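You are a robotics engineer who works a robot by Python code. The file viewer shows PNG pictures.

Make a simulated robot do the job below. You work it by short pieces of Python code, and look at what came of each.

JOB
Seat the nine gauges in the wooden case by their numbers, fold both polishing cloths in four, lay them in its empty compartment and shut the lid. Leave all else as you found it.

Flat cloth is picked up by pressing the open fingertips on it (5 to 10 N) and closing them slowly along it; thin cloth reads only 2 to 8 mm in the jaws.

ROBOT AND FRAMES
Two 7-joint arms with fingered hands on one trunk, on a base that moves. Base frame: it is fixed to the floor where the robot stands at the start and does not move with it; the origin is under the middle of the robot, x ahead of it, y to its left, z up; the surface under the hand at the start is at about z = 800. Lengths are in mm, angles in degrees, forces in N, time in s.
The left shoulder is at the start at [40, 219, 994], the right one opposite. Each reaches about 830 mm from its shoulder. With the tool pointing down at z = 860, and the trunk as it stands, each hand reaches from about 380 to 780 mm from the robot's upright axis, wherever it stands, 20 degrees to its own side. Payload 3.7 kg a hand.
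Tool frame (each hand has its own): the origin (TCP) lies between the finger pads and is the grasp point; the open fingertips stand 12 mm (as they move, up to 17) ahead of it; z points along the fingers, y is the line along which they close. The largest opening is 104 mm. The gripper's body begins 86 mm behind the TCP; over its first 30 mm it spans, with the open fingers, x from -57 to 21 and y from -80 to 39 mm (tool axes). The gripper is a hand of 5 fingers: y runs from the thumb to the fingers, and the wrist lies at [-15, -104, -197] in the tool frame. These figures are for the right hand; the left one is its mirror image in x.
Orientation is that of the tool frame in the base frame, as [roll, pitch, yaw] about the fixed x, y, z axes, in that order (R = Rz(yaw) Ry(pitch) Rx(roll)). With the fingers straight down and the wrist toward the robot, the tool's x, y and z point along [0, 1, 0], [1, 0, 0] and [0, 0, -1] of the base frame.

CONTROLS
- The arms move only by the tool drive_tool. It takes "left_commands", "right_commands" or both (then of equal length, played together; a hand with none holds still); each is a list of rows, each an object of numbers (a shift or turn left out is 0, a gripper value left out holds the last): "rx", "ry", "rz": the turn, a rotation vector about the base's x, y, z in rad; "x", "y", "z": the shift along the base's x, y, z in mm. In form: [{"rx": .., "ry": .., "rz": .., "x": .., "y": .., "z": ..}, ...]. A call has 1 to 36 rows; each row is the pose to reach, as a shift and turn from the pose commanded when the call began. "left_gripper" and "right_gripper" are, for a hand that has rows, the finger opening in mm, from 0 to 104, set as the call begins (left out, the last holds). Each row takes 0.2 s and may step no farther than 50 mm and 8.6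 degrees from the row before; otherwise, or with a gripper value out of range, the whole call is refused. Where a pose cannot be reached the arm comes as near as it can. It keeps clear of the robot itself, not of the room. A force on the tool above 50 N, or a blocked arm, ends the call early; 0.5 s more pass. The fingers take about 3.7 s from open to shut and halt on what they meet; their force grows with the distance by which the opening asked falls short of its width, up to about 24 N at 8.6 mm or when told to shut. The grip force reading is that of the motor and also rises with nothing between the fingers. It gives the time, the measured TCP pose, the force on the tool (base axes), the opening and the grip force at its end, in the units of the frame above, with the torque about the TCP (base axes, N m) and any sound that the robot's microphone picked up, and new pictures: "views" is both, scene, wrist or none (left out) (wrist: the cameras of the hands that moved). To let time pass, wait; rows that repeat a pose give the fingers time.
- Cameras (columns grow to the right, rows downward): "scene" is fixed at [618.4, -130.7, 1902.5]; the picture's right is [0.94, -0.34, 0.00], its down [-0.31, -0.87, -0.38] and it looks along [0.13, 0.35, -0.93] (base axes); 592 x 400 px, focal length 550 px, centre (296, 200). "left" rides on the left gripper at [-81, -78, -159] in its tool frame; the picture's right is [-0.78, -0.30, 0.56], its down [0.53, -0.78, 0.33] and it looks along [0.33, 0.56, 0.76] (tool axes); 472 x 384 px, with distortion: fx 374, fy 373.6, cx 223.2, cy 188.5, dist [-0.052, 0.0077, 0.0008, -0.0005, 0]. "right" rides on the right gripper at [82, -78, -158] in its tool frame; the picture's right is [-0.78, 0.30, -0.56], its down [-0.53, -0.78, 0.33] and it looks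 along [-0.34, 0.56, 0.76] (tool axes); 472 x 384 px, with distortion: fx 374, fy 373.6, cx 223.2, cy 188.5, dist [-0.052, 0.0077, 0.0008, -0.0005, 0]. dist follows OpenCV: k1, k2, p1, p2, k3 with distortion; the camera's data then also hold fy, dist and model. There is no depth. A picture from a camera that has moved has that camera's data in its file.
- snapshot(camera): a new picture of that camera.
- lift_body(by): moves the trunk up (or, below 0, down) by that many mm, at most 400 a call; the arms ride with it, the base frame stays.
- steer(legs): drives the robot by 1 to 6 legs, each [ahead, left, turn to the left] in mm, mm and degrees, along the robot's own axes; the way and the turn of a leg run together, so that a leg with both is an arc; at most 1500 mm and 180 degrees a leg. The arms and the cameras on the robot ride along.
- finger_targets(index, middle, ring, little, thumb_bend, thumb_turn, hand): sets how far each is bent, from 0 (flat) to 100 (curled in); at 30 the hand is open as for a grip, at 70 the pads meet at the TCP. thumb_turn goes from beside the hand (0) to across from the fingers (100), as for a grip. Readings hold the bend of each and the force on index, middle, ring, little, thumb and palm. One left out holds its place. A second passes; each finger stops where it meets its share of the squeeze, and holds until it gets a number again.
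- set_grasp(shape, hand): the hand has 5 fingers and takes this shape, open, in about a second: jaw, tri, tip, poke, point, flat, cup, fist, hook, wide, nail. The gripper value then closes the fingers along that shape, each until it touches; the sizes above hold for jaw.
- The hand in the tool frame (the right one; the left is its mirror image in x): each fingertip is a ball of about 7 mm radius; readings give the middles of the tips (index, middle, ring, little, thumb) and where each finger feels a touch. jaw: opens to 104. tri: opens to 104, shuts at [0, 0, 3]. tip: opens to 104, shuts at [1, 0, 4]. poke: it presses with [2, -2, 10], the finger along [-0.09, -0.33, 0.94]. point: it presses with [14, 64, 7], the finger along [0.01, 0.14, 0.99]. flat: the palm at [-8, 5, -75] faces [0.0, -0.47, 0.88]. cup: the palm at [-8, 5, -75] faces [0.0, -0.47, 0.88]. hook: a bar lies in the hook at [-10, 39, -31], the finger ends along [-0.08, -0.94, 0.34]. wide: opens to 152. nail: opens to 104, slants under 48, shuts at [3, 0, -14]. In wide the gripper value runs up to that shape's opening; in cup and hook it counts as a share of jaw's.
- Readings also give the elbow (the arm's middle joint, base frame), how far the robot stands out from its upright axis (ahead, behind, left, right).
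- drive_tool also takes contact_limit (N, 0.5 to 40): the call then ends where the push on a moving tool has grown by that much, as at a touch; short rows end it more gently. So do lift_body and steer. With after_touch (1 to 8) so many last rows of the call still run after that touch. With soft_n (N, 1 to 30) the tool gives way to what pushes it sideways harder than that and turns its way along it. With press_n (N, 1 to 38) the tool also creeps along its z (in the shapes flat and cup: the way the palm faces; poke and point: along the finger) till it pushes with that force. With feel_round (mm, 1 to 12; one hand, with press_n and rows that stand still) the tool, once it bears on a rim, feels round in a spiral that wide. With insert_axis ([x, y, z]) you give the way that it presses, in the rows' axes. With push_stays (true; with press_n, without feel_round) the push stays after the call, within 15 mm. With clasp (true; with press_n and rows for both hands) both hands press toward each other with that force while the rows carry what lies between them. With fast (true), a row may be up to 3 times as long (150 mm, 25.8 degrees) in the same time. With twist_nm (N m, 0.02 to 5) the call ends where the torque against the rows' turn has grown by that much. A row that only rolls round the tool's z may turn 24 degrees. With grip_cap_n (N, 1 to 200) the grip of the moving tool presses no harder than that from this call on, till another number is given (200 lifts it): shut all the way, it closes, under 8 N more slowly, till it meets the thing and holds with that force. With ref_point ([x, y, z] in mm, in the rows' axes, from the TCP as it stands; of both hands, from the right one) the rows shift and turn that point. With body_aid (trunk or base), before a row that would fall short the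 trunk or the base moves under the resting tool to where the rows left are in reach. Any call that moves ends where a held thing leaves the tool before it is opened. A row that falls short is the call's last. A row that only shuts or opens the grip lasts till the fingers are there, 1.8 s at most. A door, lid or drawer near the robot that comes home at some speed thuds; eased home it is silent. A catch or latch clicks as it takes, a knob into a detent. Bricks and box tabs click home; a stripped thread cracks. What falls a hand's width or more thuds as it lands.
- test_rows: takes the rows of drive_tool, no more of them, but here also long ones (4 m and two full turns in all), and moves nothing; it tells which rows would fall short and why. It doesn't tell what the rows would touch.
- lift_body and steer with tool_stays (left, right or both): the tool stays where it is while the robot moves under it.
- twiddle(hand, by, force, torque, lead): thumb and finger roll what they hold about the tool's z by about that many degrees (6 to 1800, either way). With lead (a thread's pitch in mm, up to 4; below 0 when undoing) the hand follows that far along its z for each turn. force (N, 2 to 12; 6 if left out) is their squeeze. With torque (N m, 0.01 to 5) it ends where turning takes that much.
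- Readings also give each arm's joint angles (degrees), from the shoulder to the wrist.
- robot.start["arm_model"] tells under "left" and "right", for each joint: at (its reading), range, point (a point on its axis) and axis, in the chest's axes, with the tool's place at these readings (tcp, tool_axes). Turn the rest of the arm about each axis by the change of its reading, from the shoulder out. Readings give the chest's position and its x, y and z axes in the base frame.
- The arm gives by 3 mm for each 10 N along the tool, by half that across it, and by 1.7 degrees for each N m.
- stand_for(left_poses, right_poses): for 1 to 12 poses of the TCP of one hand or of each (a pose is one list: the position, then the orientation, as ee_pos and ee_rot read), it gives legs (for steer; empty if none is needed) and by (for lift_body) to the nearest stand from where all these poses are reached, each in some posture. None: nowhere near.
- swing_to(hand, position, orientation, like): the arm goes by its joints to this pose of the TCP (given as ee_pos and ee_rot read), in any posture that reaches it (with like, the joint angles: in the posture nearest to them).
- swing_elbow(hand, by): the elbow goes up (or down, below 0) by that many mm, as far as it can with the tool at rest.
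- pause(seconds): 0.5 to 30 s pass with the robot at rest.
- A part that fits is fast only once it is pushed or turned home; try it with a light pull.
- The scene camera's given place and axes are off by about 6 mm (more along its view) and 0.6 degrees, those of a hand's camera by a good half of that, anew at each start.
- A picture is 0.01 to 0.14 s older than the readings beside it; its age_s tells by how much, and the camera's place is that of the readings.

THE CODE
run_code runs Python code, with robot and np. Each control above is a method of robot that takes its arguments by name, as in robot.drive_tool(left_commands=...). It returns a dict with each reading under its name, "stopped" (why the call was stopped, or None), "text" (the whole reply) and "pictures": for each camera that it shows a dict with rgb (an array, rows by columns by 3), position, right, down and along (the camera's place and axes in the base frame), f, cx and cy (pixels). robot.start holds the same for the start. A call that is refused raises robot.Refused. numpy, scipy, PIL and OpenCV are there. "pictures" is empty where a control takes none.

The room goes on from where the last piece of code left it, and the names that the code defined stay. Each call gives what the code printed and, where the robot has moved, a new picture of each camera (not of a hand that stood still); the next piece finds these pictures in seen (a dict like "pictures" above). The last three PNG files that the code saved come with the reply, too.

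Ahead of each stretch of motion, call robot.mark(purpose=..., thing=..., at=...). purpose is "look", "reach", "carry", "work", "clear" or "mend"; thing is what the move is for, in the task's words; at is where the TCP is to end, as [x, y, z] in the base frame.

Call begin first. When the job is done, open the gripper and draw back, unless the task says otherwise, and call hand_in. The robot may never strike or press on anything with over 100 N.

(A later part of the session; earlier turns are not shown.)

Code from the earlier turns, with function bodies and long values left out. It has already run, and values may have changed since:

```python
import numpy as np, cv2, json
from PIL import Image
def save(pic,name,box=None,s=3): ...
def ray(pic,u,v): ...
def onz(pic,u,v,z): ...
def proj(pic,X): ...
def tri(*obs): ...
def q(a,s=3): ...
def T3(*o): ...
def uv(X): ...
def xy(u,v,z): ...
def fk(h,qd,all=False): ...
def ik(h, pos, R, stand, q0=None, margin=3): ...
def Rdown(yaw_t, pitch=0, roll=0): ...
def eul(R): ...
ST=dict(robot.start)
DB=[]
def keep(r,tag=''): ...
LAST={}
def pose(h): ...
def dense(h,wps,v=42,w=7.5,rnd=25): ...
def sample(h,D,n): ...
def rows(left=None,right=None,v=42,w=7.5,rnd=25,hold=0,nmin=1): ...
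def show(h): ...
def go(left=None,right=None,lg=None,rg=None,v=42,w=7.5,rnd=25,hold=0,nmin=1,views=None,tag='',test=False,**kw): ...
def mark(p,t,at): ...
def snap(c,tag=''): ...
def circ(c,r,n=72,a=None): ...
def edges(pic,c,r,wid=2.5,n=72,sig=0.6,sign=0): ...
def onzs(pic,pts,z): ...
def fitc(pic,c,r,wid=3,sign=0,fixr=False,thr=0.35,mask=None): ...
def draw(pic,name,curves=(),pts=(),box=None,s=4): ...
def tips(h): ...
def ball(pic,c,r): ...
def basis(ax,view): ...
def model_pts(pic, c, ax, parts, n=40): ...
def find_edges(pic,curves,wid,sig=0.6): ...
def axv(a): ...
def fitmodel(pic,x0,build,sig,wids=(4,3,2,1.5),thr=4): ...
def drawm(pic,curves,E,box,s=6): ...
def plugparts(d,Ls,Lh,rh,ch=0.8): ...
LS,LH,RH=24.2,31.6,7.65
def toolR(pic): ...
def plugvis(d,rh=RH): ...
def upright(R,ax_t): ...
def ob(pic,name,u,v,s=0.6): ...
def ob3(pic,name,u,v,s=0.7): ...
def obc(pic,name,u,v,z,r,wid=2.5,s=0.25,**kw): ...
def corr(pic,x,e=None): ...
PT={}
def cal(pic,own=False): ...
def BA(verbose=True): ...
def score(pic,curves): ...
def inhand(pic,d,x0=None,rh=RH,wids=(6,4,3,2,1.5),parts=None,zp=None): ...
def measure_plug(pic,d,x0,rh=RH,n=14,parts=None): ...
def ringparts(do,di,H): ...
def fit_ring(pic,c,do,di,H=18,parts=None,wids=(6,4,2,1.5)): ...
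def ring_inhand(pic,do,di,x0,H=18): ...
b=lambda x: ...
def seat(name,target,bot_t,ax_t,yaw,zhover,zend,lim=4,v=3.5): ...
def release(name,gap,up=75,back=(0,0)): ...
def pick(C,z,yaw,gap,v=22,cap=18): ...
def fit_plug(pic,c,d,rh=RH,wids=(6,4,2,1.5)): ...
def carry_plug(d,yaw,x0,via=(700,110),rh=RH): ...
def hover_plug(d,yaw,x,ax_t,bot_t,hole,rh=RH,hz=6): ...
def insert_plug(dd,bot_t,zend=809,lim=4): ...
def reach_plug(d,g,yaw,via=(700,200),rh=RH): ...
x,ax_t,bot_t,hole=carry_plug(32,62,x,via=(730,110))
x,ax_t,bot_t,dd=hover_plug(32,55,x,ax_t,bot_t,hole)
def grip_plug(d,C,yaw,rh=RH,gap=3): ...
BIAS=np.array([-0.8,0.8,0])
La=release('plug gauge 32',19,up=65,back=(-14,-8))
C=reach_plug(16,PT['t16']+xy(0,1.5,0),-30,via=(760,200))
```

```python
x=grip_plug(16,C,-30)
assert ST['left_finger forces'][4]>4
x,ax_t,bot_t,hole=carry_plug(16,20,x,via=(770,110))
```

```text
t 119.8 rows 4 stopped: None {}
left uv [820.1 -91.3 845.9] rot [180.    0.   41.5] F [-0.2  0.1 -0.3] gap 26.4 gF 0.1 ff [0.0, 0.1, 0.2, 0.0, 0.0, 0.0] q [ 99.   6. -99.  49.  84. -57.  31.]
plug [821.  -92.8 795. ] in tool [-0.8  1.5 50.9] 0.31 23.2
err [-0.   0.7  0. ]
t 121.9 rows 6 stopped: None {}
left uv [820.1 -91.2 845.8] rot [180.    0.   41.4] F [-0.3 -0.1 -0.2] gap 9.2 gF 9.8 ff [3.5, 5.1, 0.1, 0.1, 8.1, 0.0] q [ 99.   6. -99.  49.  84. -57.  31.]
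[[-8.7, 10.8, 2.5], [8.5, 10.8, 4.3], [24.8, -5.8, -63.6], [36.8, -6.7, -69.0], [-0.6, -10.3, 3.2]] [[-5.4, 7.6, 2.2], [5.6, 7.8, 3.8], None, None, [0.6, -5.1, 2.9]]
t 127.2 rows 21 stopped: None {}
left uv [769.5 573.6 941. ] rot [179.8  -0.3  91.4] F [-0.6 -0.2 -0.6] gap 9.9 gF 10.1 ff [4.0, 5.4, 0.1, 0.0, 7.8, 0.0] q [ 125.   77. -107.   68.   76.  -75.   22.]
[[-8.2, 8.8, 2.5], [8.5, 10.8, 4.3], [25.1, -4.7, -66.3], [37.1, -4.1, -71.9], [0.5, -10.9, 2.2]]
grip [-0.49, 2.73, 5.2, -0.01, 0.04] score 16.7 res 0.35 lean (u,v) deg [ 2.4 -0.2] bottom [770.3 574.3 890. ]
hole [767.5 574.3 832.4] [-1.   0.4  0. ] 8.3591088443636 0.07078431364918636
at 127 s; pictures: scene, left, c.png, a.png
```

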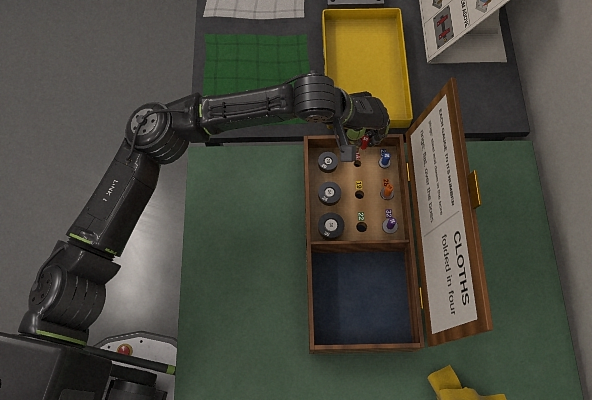

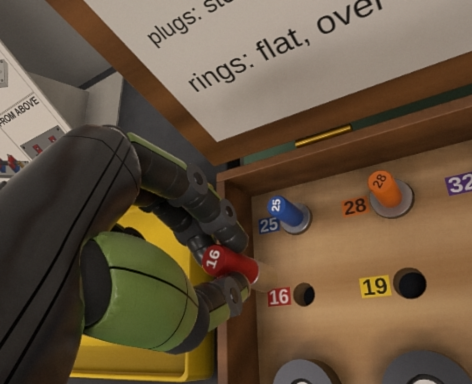

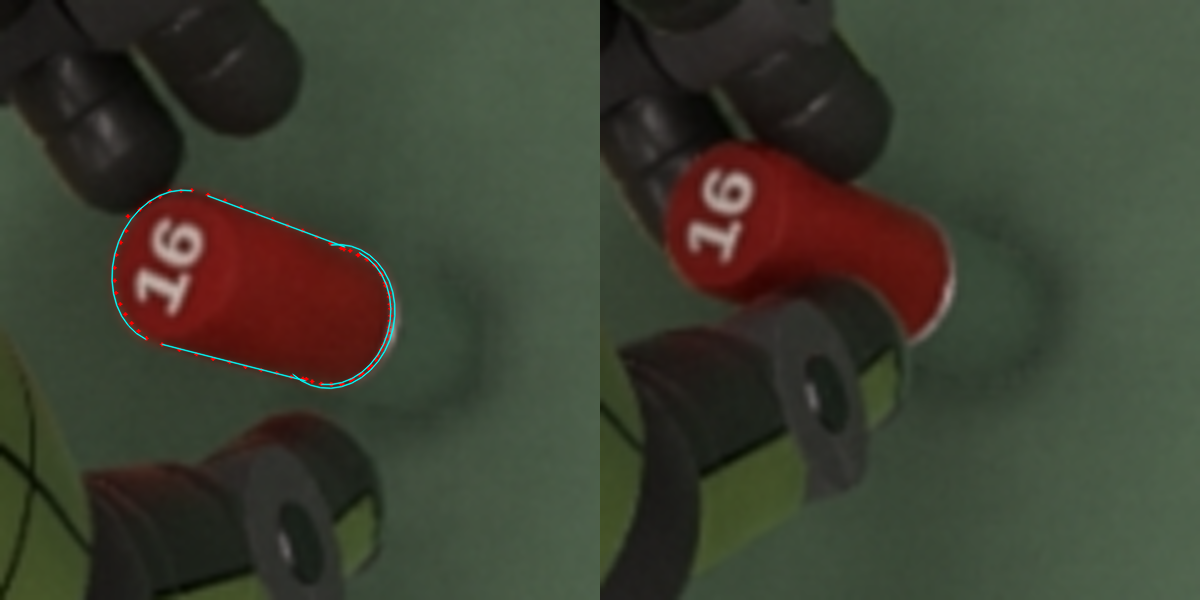

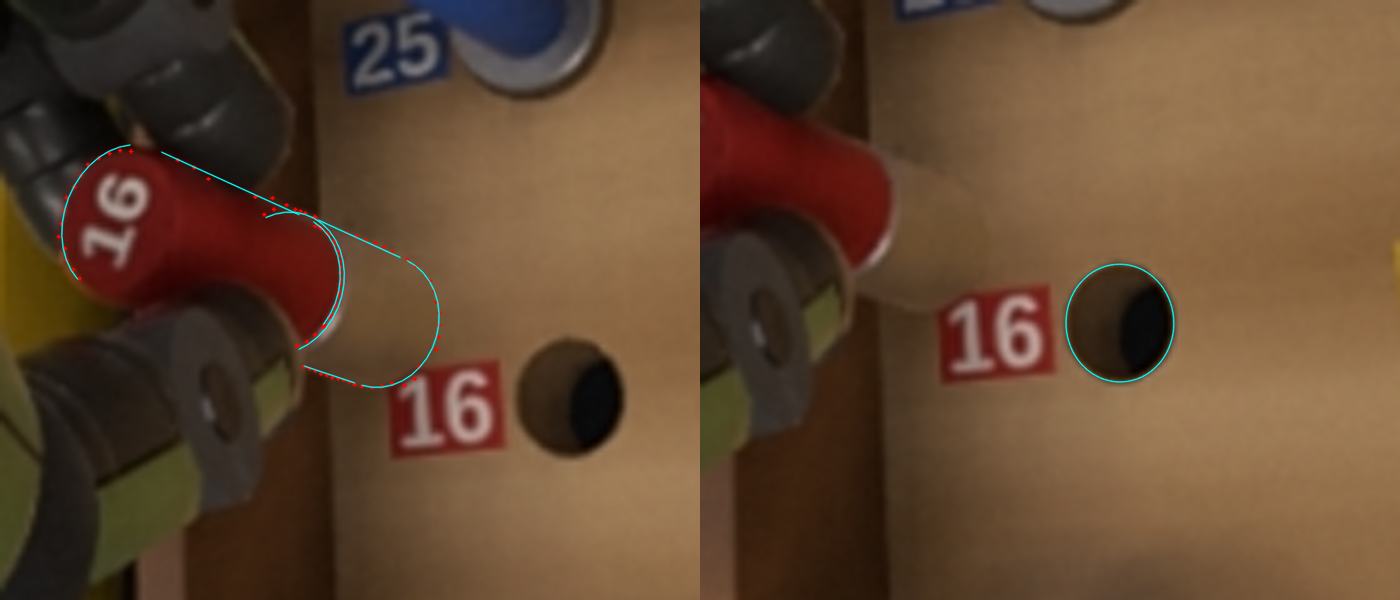

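```python
x,ax_t,bot_t,dd=hover_plug(16,20,x,ax_t,bot_t,hole)
if np.linalg.norm(dd)<2.5: insert_plug(dd,bot_t,zend=810)
```

```text
t 128.7 rows 5 stopped: None {}
left uv [764.3 573.8 889. ] rot [177.7   0.9  91.5] F [-0.1 -0.1 -0.5] gap 9.9 gF 9.5 ff [4.1, 5.6, 0.0, 0.0, 7.8, 0.0] q [ 120.   83. -108.   76.   74.  -67.   27.]
grip [-0.26, 2.41, 5.2, -0.0, 0.04] score 19.9 res 0.36 lean (u,v) deg [-0.6  0.7] bottom [767.4 573.8 838.1]
hole now [767.1 573.9 832.4] shift [-0.2  0.1 -0. ]
t 130.4 rows 10 stopped: stopped in row 6 (left hand): the force on the tool changed by as much as was asked; the commanded pose now lies on the row's line, as far along as the tool got {}
left uv [764.  572.8 879.7] rot [177.6   1.   91.5] F [-0.3 -0.1  1.8] gap 9.2 gF 12.4 ff [4.7, 7.4, 0.0, 0.0, 10.4, 0.1] q [ 119.   84. -108.   77.   74.  -65.   28.]
bottom now [767.2 572.8 828.8] [[-9.1, 9.8, 2.9], [8.6, 10.5, 2.4], [25.1, -4.7, -66.3], [37.1, -4.1, -71.9], [0.5, -10.9, 2.2]]
at 130 s; pictures: scene, left, a.png, b.png
```

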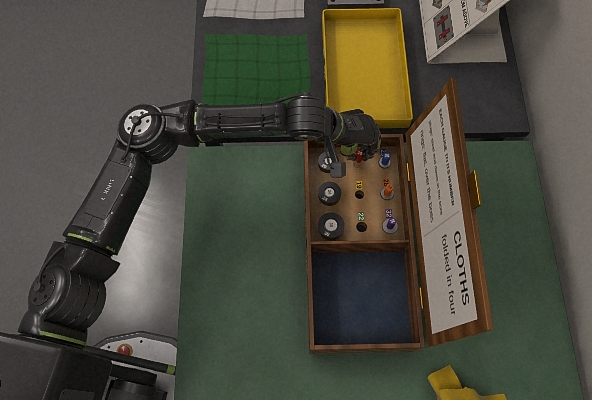

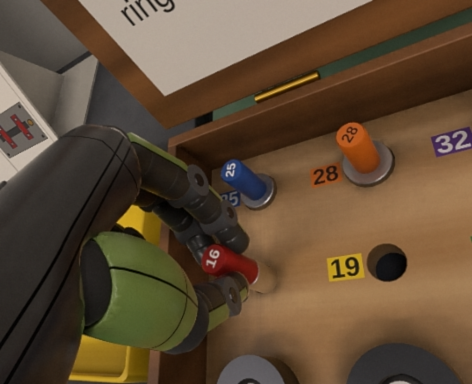

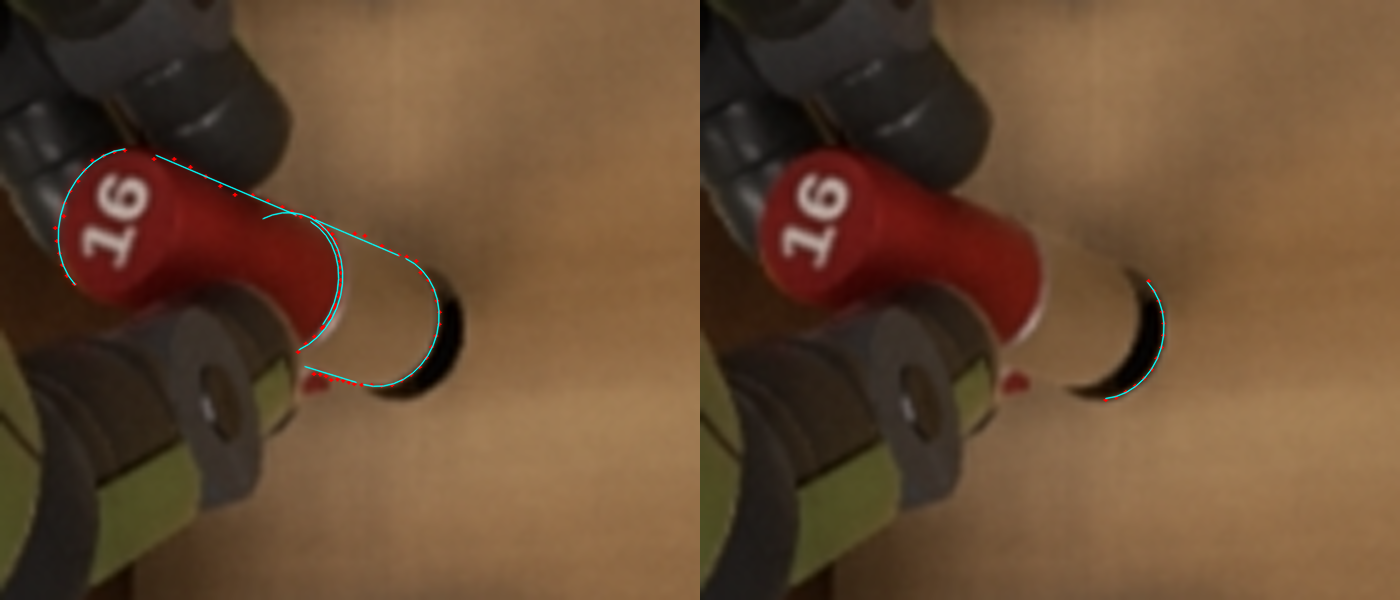

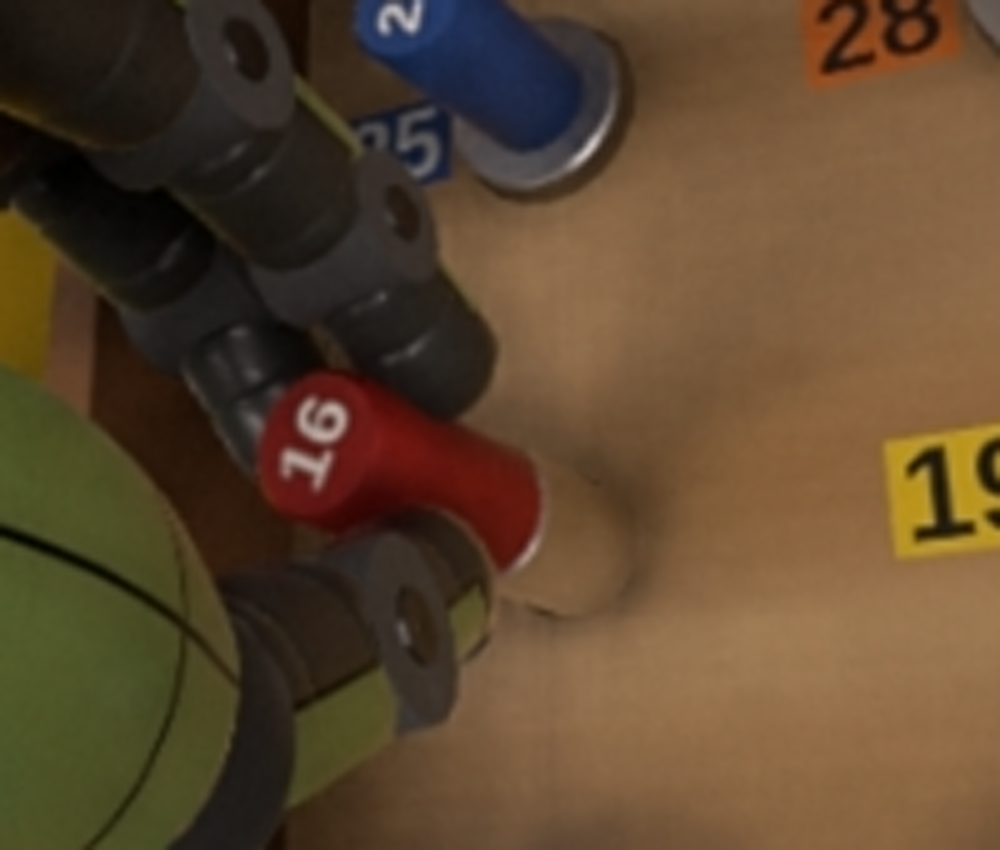

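```python
p,R=pose('left');d_=xy(0,1.0,0)
r=go(left=[(p+d_,None,3),(p+d_-[0,0,19],None,2.5)],rnd=0,contact_limit=5,views='wrist',tag='in16')
p,R=pose('left');print('bottom now',uv(p+R@bot_t),ST['left_fingertips'])
draw(LAST['left'],'b.png',box=(150,170,350,340),s=5);
```

```text
t 131.8 rows 9 stopped: stopped in row 4 (left hand): the force on the tool changed by as much as was asked; the commanded pose now lies on the row's line, as far along as the tool got {}
left uv [763.8 573.9 879.6] rot [177.7   1.   91.4] F [-0.5 -0.1  1.7] gap 8.9 gF 14.3 ff [6.6, 8.4, 0.0, 0.0, 12.3, 0.0] q [ 118.   84. -107.   76.   74.  -65.   28.]
bottom now [766.8 573.9 828.7] [[-8.2, 10.0, 2.7], [8.9, 11.2, 4.7], [25.1, -4.7, -66.3], [37.1, -4.1, -71.9], [0.5, -10.9, 2.2]]
at 132 s; pictures: scene, b.png
```

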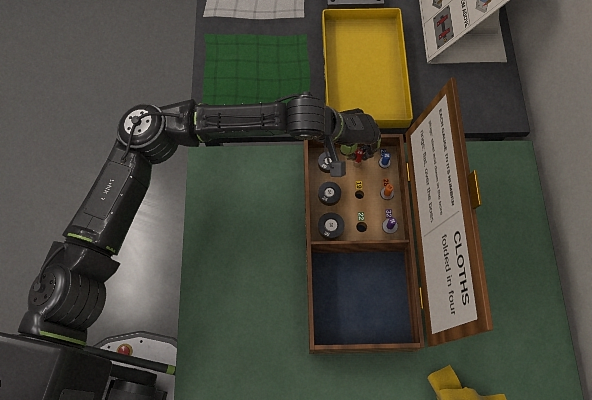

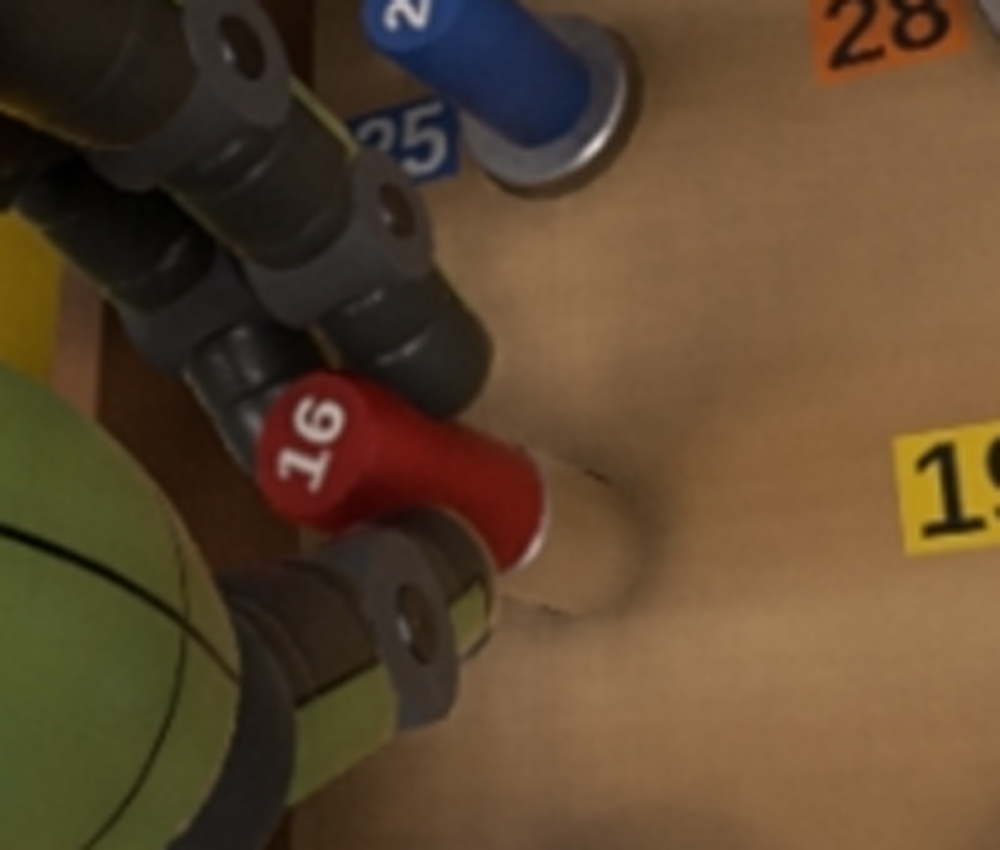

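```python
La=LAST['left'];pc=cal(La)
Lo=[p for p in DB if p['tag']=='over h16'][-1];po=cal(Lo)
h16=fitc(po,PT['h16'],8.3,3,sign=1)[0];h19=fitc(po,PT['h19'],9.8,3,sign=1)[0]
n19=fitc(pc,PT['h19'],9.8,3,sign=1)[0];hh=n19+h16-h19;print(uv(hh),uv(h16),uv(h19),uv(n19))
x2,ax2,bot2,im=measure_plug(La,16,x)
raw=draw(pc,None,box=(235,250,295,310),s=12).astype(float);raw=np.clip((raw-raw.mean())*2.2+110,0,255).astype(np.uint8)
Image.fromarray(np.hstack([raw,draw(pc,None,[proj(pc,circ(hh,8.35))],box=(235,250,295,310),s=12)])).save('a.png');Image.fromarray(im).save('b.png')
```

```text
[766.9 573.8 832.4] [767.5 574.3 832.4] [767.2 502.3 832.4] [766.7 501.7 832.4]
grip [-0.18, 3.03, 5.19, 0.01, 0.05] score 17.2 res 0.31 lean (u,v) deg [0.2 1.6] bottom [766.7 573.5 828.8]
at 132 s; pictures: a.png, b.png
```

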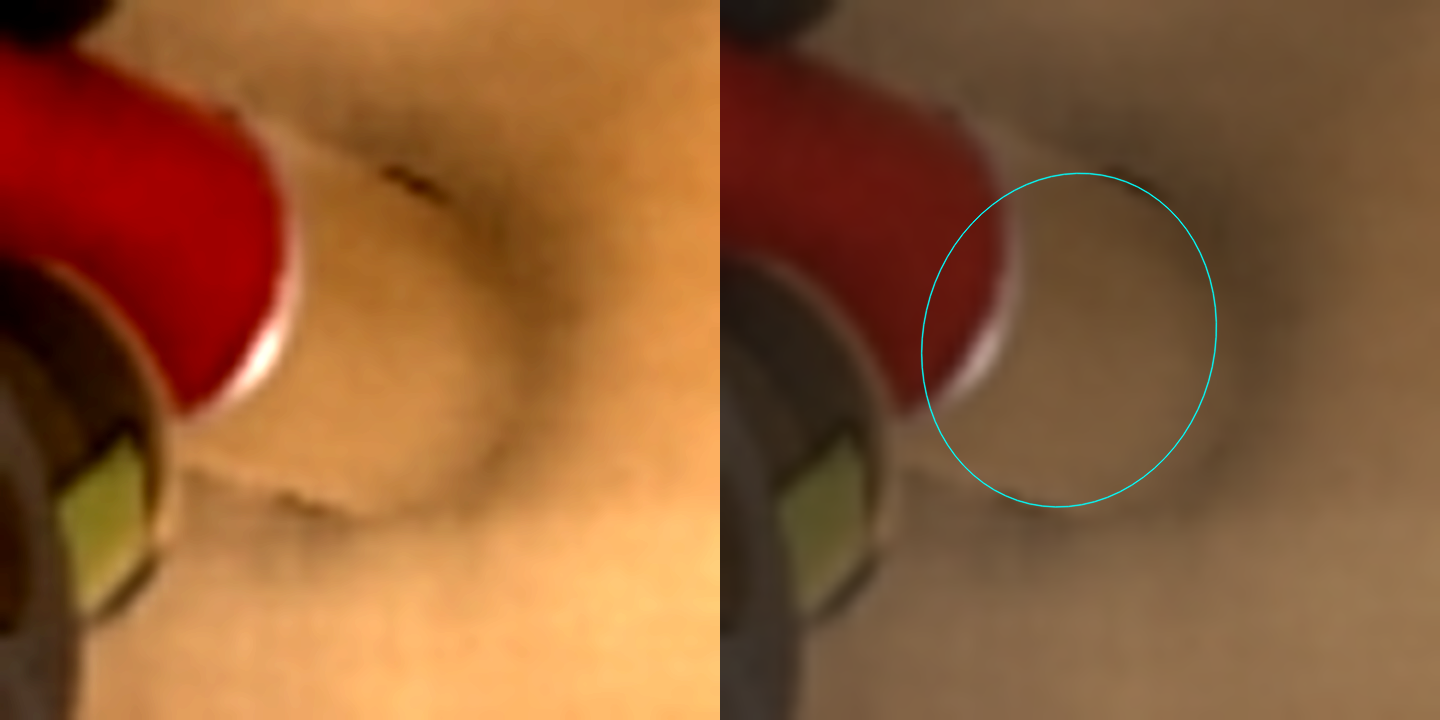

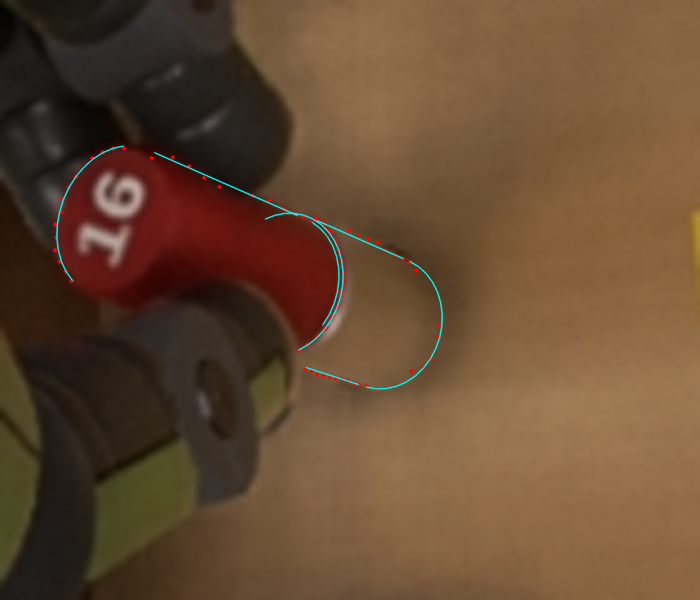

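```python
p,R=pose('left');d_=xy(0.5,0.9,0)
mark('mend','plug gauge 16 into its bore',p-[0,0,18])
r=go(left=[(p+[0,0,4],None,4),(p+d_+[0,0,4],None,1),(p+d_-[0,0,19],None,2.6)],rnd=0,contact_limit=5,views='wrist',tag='in16')
p,R=pose('left');print('bottom now',uv(p+R@bot_t),ST['left_fingertips'])
draw(LAST['left'],'b.png',box=(150,170,350,340),s=5);
```

```text
t 134.4 rows 12 stopped: None {}
left uv [764.8 574.9 859.8] rot [177.6   1.   91.5] F [0.1 0.9 1.1] gap 9.6 gF 9.5 ff [4.7, 8.0, 0.0, 0.0, 8.7, 0.0] q [ 116.   84. -108.   77.   74.  -62.   29.]
bottom now [767.9 574.9 808.9] [[-8.2, 10.0, 2.7], [8.2, 10.4, 2.1], [25.1, -4.7, -66.3], [37.1, -4.1, -71.9], [1.9, -11.7, 3.0]]
at 134 s; pictures: scene, left, b.png
```

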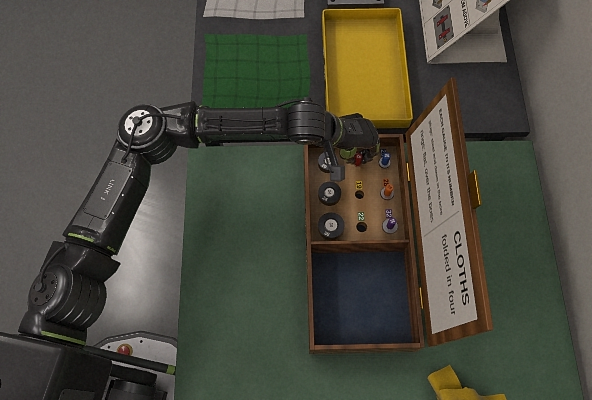

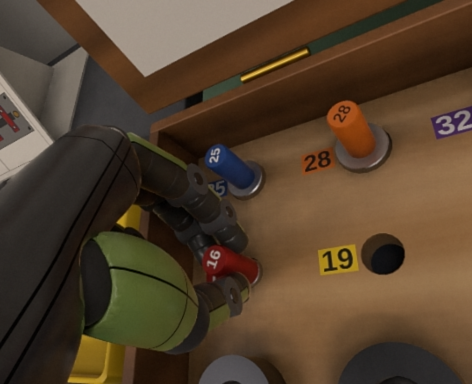

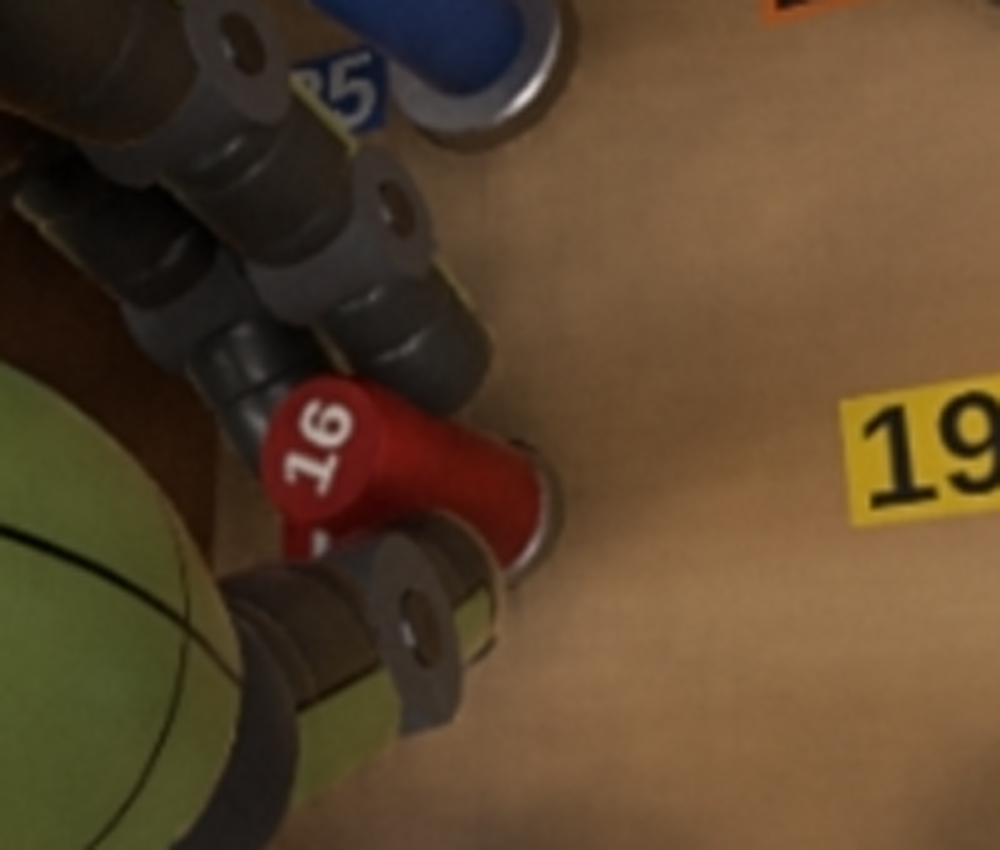

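```python
La=release('plug gauge 16',20,up=65,back=(-5,-12));save(La,'b.png',s=2)
C=reach_plug(19,xy(537,-51,0),-35,via=(640,200))
```

```text
t 135.7 rows 1 stopped: None {}
left uv [763.9 574.7 859.1] rot [177.7   1.   91.4] F [-0.2 -0.3 -0.1] gap 20.5 gF 0.2 ff [0.0, 0.1, 0.1, 0.1, 0.1, 0.1] q [ 116.   85. -108.   77.   74.  -62.   28.]
t 137.3 rows 4 stopped: None {}
left uv [760.4 563.3 925. ] rot [177.7   1.   91.5] F [-0.5  0.   0.1] gap 21.4 gF 0.1 ff [0.1, 0.1, 0.0, 0.1, 0.0, 0.0] q [ 120.   82. -102.   76.   73.  -73.   27.]
t 142.0 rows 18 stopped: None {}
left uv [537.2 -50.3 882.4] rot [-179.9   -0.3   36.6] F [-0.2 -0.1 -0.2] gap 29.0 gF 0.0 ff [0.1, 0.1, 0.0, 0.0, 0.0, 0.0] q [115.  22. -97. 121.  74. -73.  82.]
plug [532.4 -50.8 795. ] in tool [-3.6 -3.5 87.4] 0.3 23.8
at 142 s; pictures: scene, left, b.png, a.png
```

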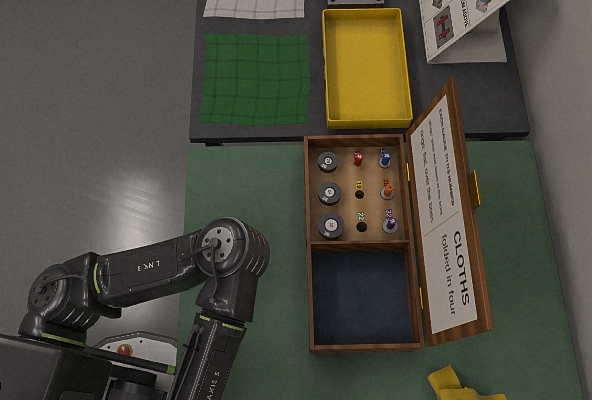

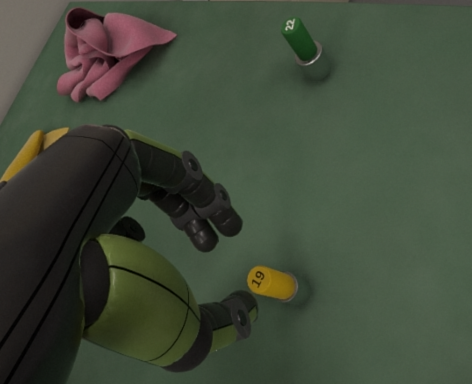

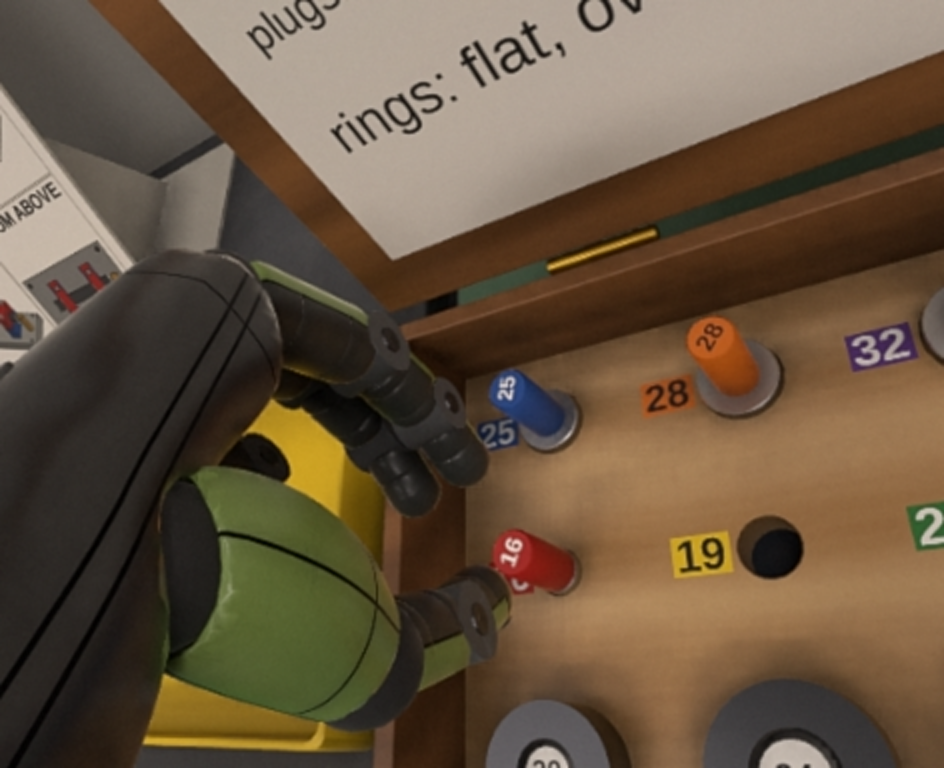

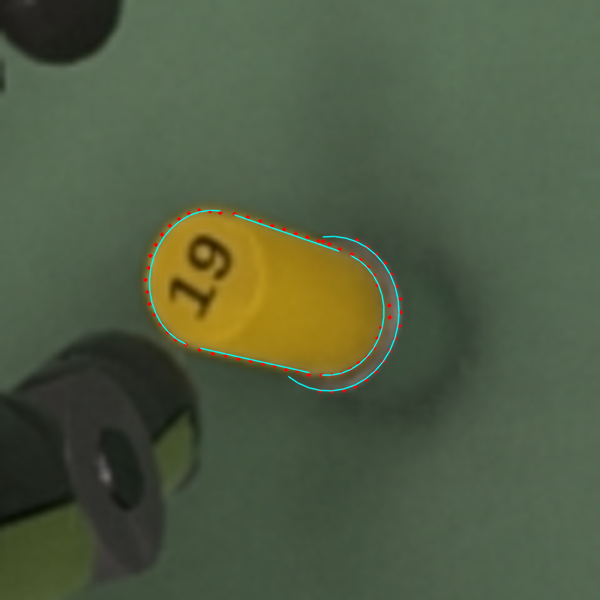

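```python
x=grip_plug(19,C,-35);x[2]-=1.1
assert ST['left_finger forces'][4]>4
x,ax_t,bot_t,hole=carry_plug(19,25,x,via=(640,130))
```

```text
t 143.2 rows 4 stopped: None {}
left uv [532.1 -49.5 846.9] rot [179.9   0.1  36.6] F [-0.4  0.4  0.2] gap 29.0 gF 0.1 ff [0.0, 0.1, 0.0, 0.0, 0.1, 0.1] q [ 111.   22. -100.  124.   68.  -72.   87.]
plug [532.2 -50.9 795. ] in tool [-0.9  0.8 51.9] 0.4 20.5
err [-0.1 -0.   0. ]
t 146.0 rows 6 stopped: None {}
left uv [532.  -49.5 846.8] rot [179.9   0.1  36.6] F [-0.2  0.5 -0.1] gap 10.9 gF 11.6 ff [4.6, 5.4, 0.1, 0.1, 9.2, 0.0] q [ 111.   22. -100.  124.   68.  -72.   87.]
[[-9.2, 10.8, 3.4], [10.7, 9.7, 3.2], [25.2, -5.6, -64.1], [37.0, -5.4, -70.4], [-0.9, -12.2, 1.4]] [[-5.0, 7.5, 2.5], [6.0, 7.0, 2.4], None, None, [-1.1, -7.4, 2.6]]
t 151.1 rows 19 stopped: None {}
left uv [768.2 500.7 940.3] rot [-180.     0.2   96.2] F [-0.3  0.1 -0.8] gap 10.2 gF 14.4 ff [6.7, 8.2, 0.0, 0.0, 11.0, 0.1] q [ 123.   76. -105.   81.   71.  -80.   41.]
[[-7.8, 8.9, 2.4], [8.9, 9.9, 2.7], [25.7, -4.1, -64.6], [36.7, -6.0, -71.3], [0.8, -12.5, 1.8]]
grip [-0.91, 0.73, 5.1, -0.0, 0.02] score 23.6 res 0.25 lean (u,v) deg [1.  0.6] bottom [768.4 499.7 889.4]
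hole [767.7 502.  832.4] [-0.7  0.2  0. ] 9.82363650994184 0.007607739674316605
at 151 s; pictures: scene, left, c.png, a.png
```

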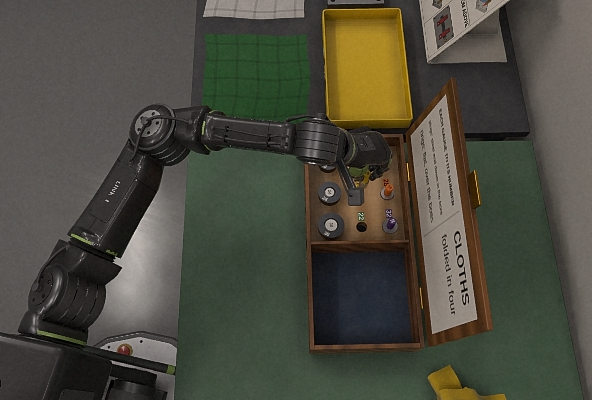

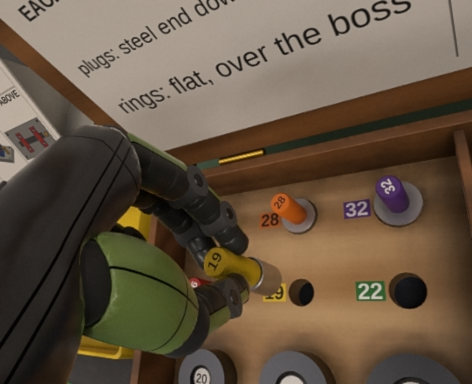

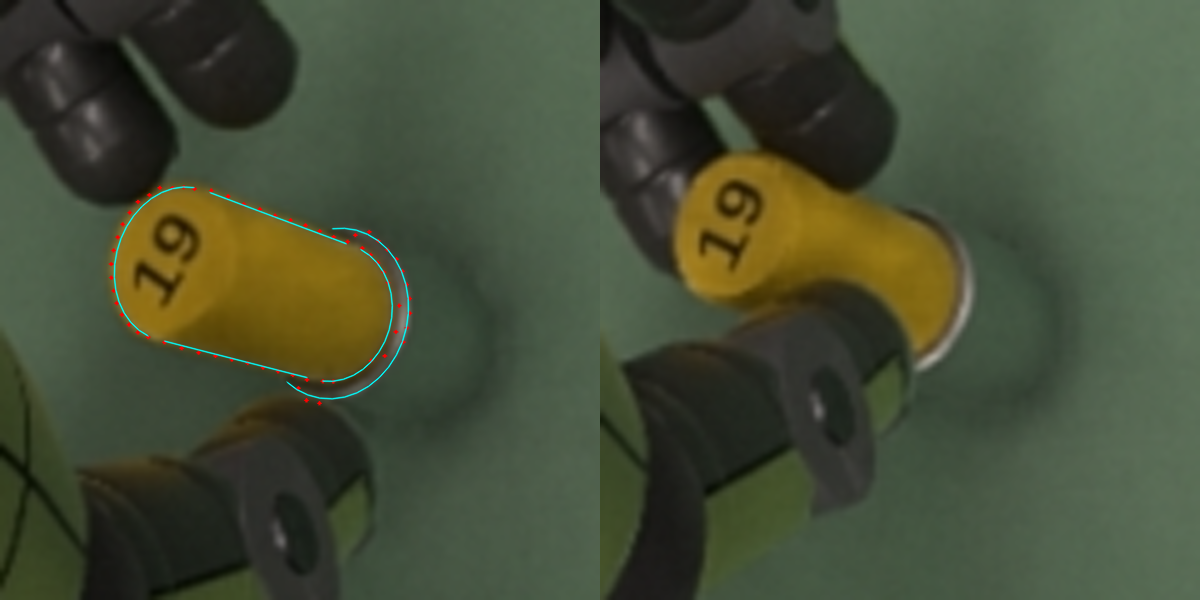

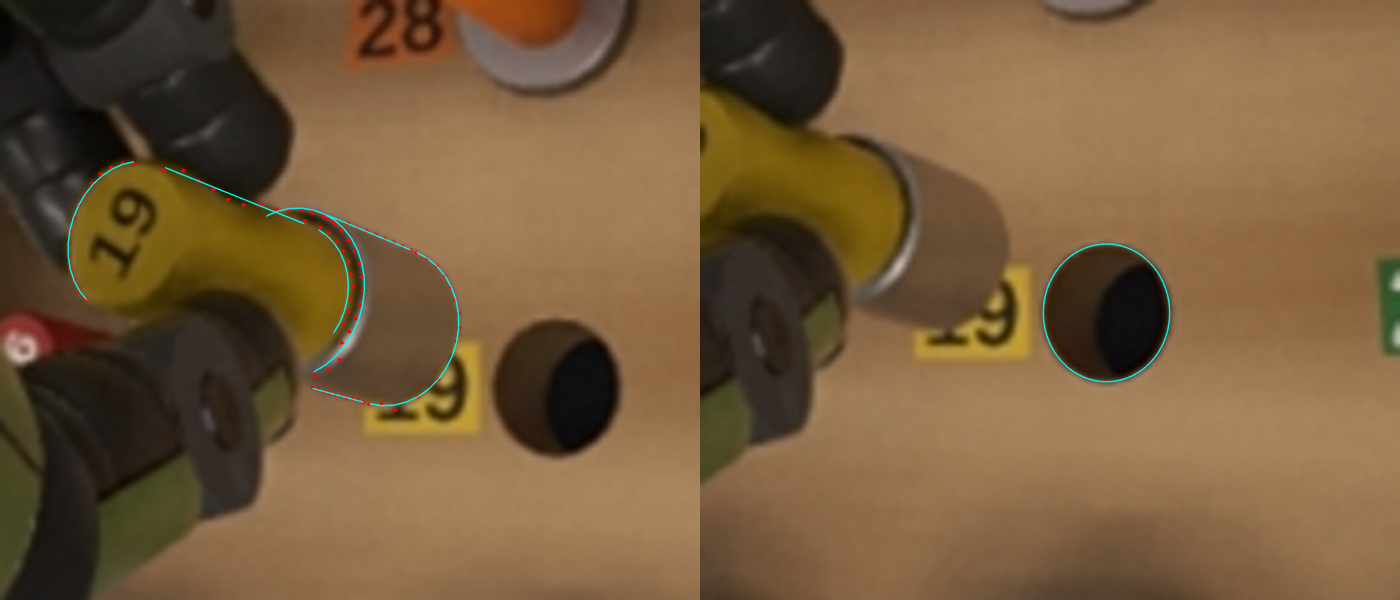

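```python
x,ax_t,bot_t,dd=hover_plug(19,25,x,ax_t,bot_t,hole)
if np.linalg.norm(dd)<2.5: insert_plug(dd+xy(0.1,0.3,0),bot_t,zend=810)
```

```text
t 152.5 rows 5 stopped: None {}
left uv [766.9 502.6 888.8] rot [179.    0.2  96.6] F [ 0.1  0.  -0.8] gap 9.2 gF 14.1 ff [7.2, 8.2, 0.0, 0.1, 10.9, 0.0] q [ 117.   79. -106.   86.   68.  -74.   46.]
grip [-1.13, 0.62, 5.1, -0.0, 0.01] score 19.7 res 0.4 lean (u,v) deg [-0.3 -0. ] bottom [768.3 501.9 837.9]
hole now [767.4 501.5 832.4] shift [-0.9 -0.4 -0. ]
t 155.0 rows 10 stopped: None {}
left uv [765.7 502.3 861.9] rot [178.9   0.2  96.6] F [1.7 1.5 1. ] gap 9.2 gF 14.3 ff [7.1, 10.0, 0.0, 0.0, 10.5, 0.1] q [ 114.   80. -107.   88.   66.  -70.   48.]
bottom now [767.1 501.6 811. ] [[-7.8, 8.9, 2.4], [8.9, 9.9, 2.7], [25.7, -4.1, -64.6], [36.7, -6.0, -71.3], [-0.2, -12.5, 3.3]]
at 155 s; pictures: scene, left, a.png, b.png
```

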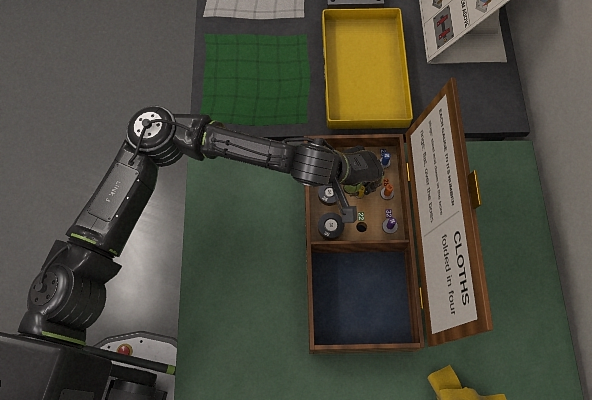

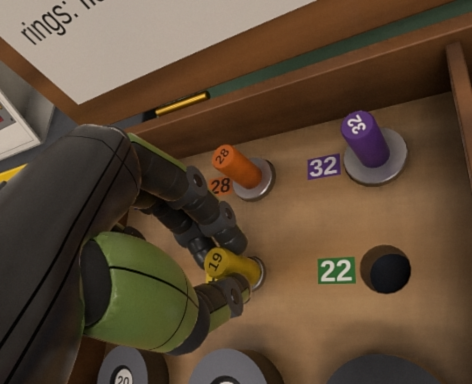

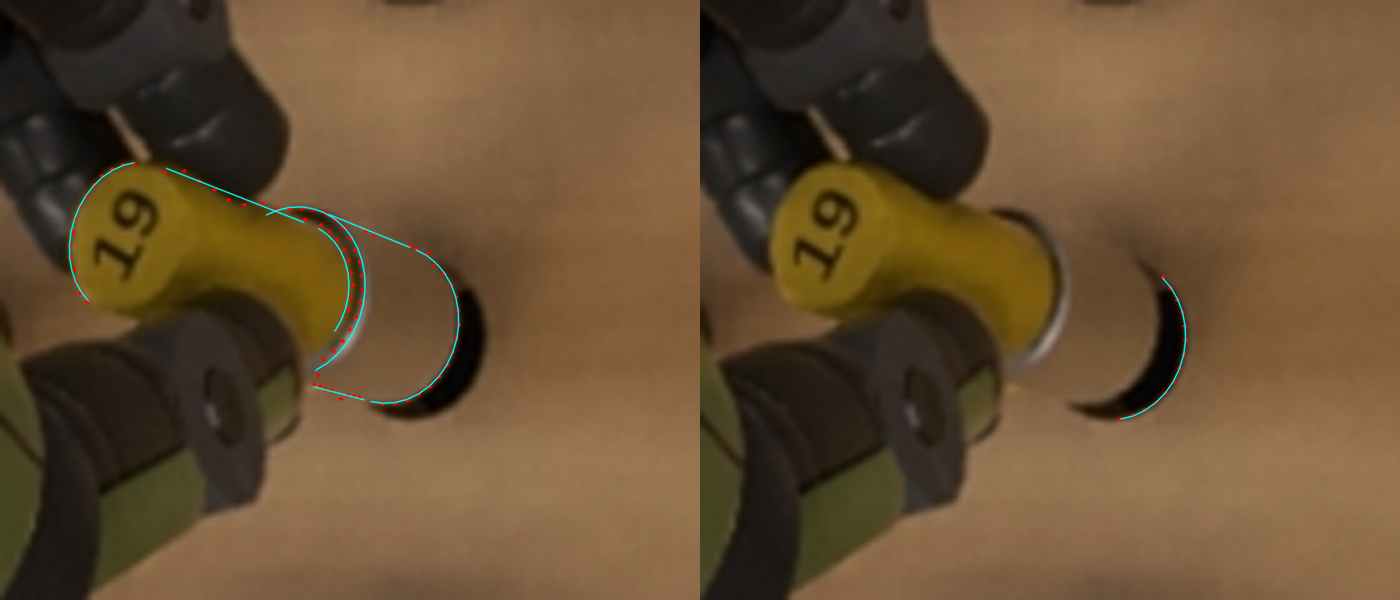

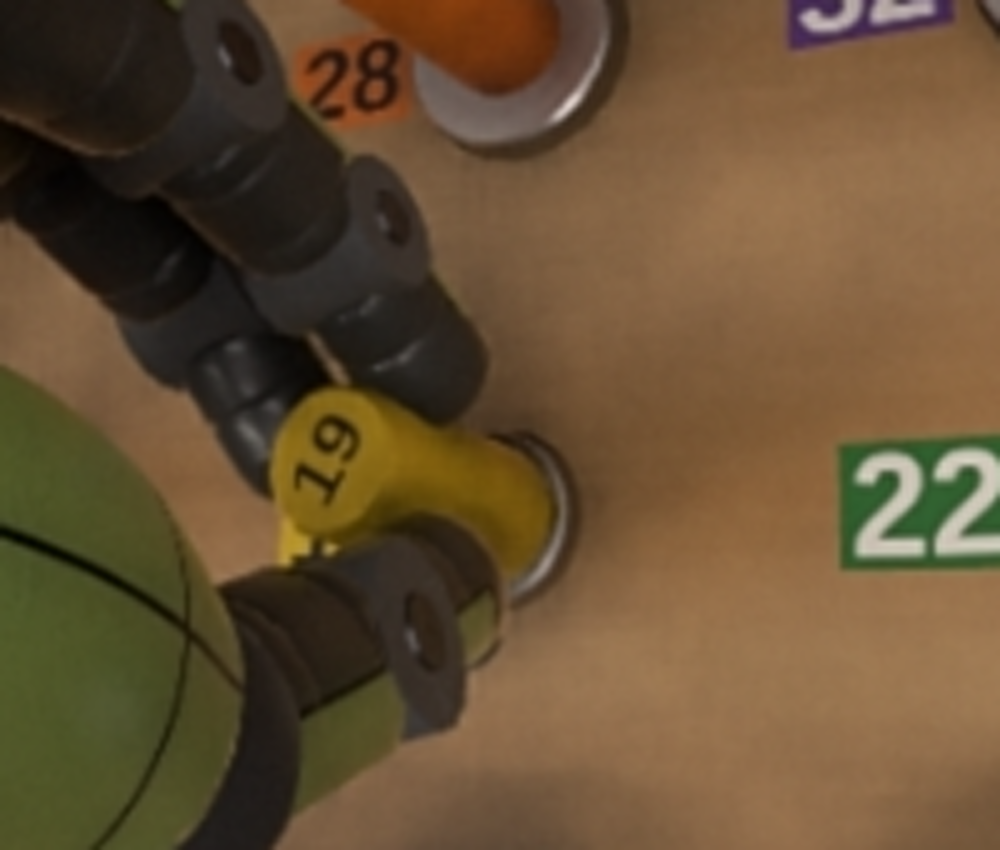

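```python
La=release('plug gauge 19',20,up=65,back=(-5,-12));save(La,'b.png',s=2)
g=xy(601,-211.5,846.5)
go(left=[(xy(680,200,935),Rdown(0)),(g+[0,0,70],Rdown(-42)),(g,None,22)],test=True)
C=reach_plug(22,g,-42,via=(680,200))
```

```text
t 156.3 rows 1 stopped: None {}
left uv [765.4 501.7 861.7] rot [179.    0.2  96.6] F [ 0.  -0.1 -0.4] gap 19.1 gF 0.0 ff [0.0, 0.1, 0.0, 0.0, 0.0, 0.0] q [ 114.   80. -107.   88.   66.  -70.   48.]
t 157.6 rows 4 stopped: None {}
left uv [761.  491.2 927.2] rot [178.9   0.2  96.7] F [-0.4  0.  -0.2] gap 20.8 gF 0.0 ff [0.0, 0.0, 0.1, 0.0, 0.0, 0.0] q [ 123.   78. -106.   86.   69.  -79.   46.]
every row is in reach
left fingertips at the last pose, as now bent (base frame): [[504.0, -410.0, 842.0], [519.0, -401.0, 842.0], [521.0, -373.0, 901.0], [530.0, -366.0, 908.0], [494.0, -375.0, 843.0]]
t 162.7 rows 20 stopped: None {}
left uv [ 601.7 -211.1  882.1] rot [-179.8   -0.2   29.5] F [-0.1  0.  -0.2] gap 28.7 gF 0.1 ff [0.0, 0.0, 0.1, 0.1, 0.1, 0.0] q [106.  -2. -94.  80.  75. -68.  59.]
plug [ 601.9 -210.7  795. ] in tool [ 0.1  0.2 87.1] 0.2 19.2
at 163 s; pictures: scene, left, b.png, a.png
```

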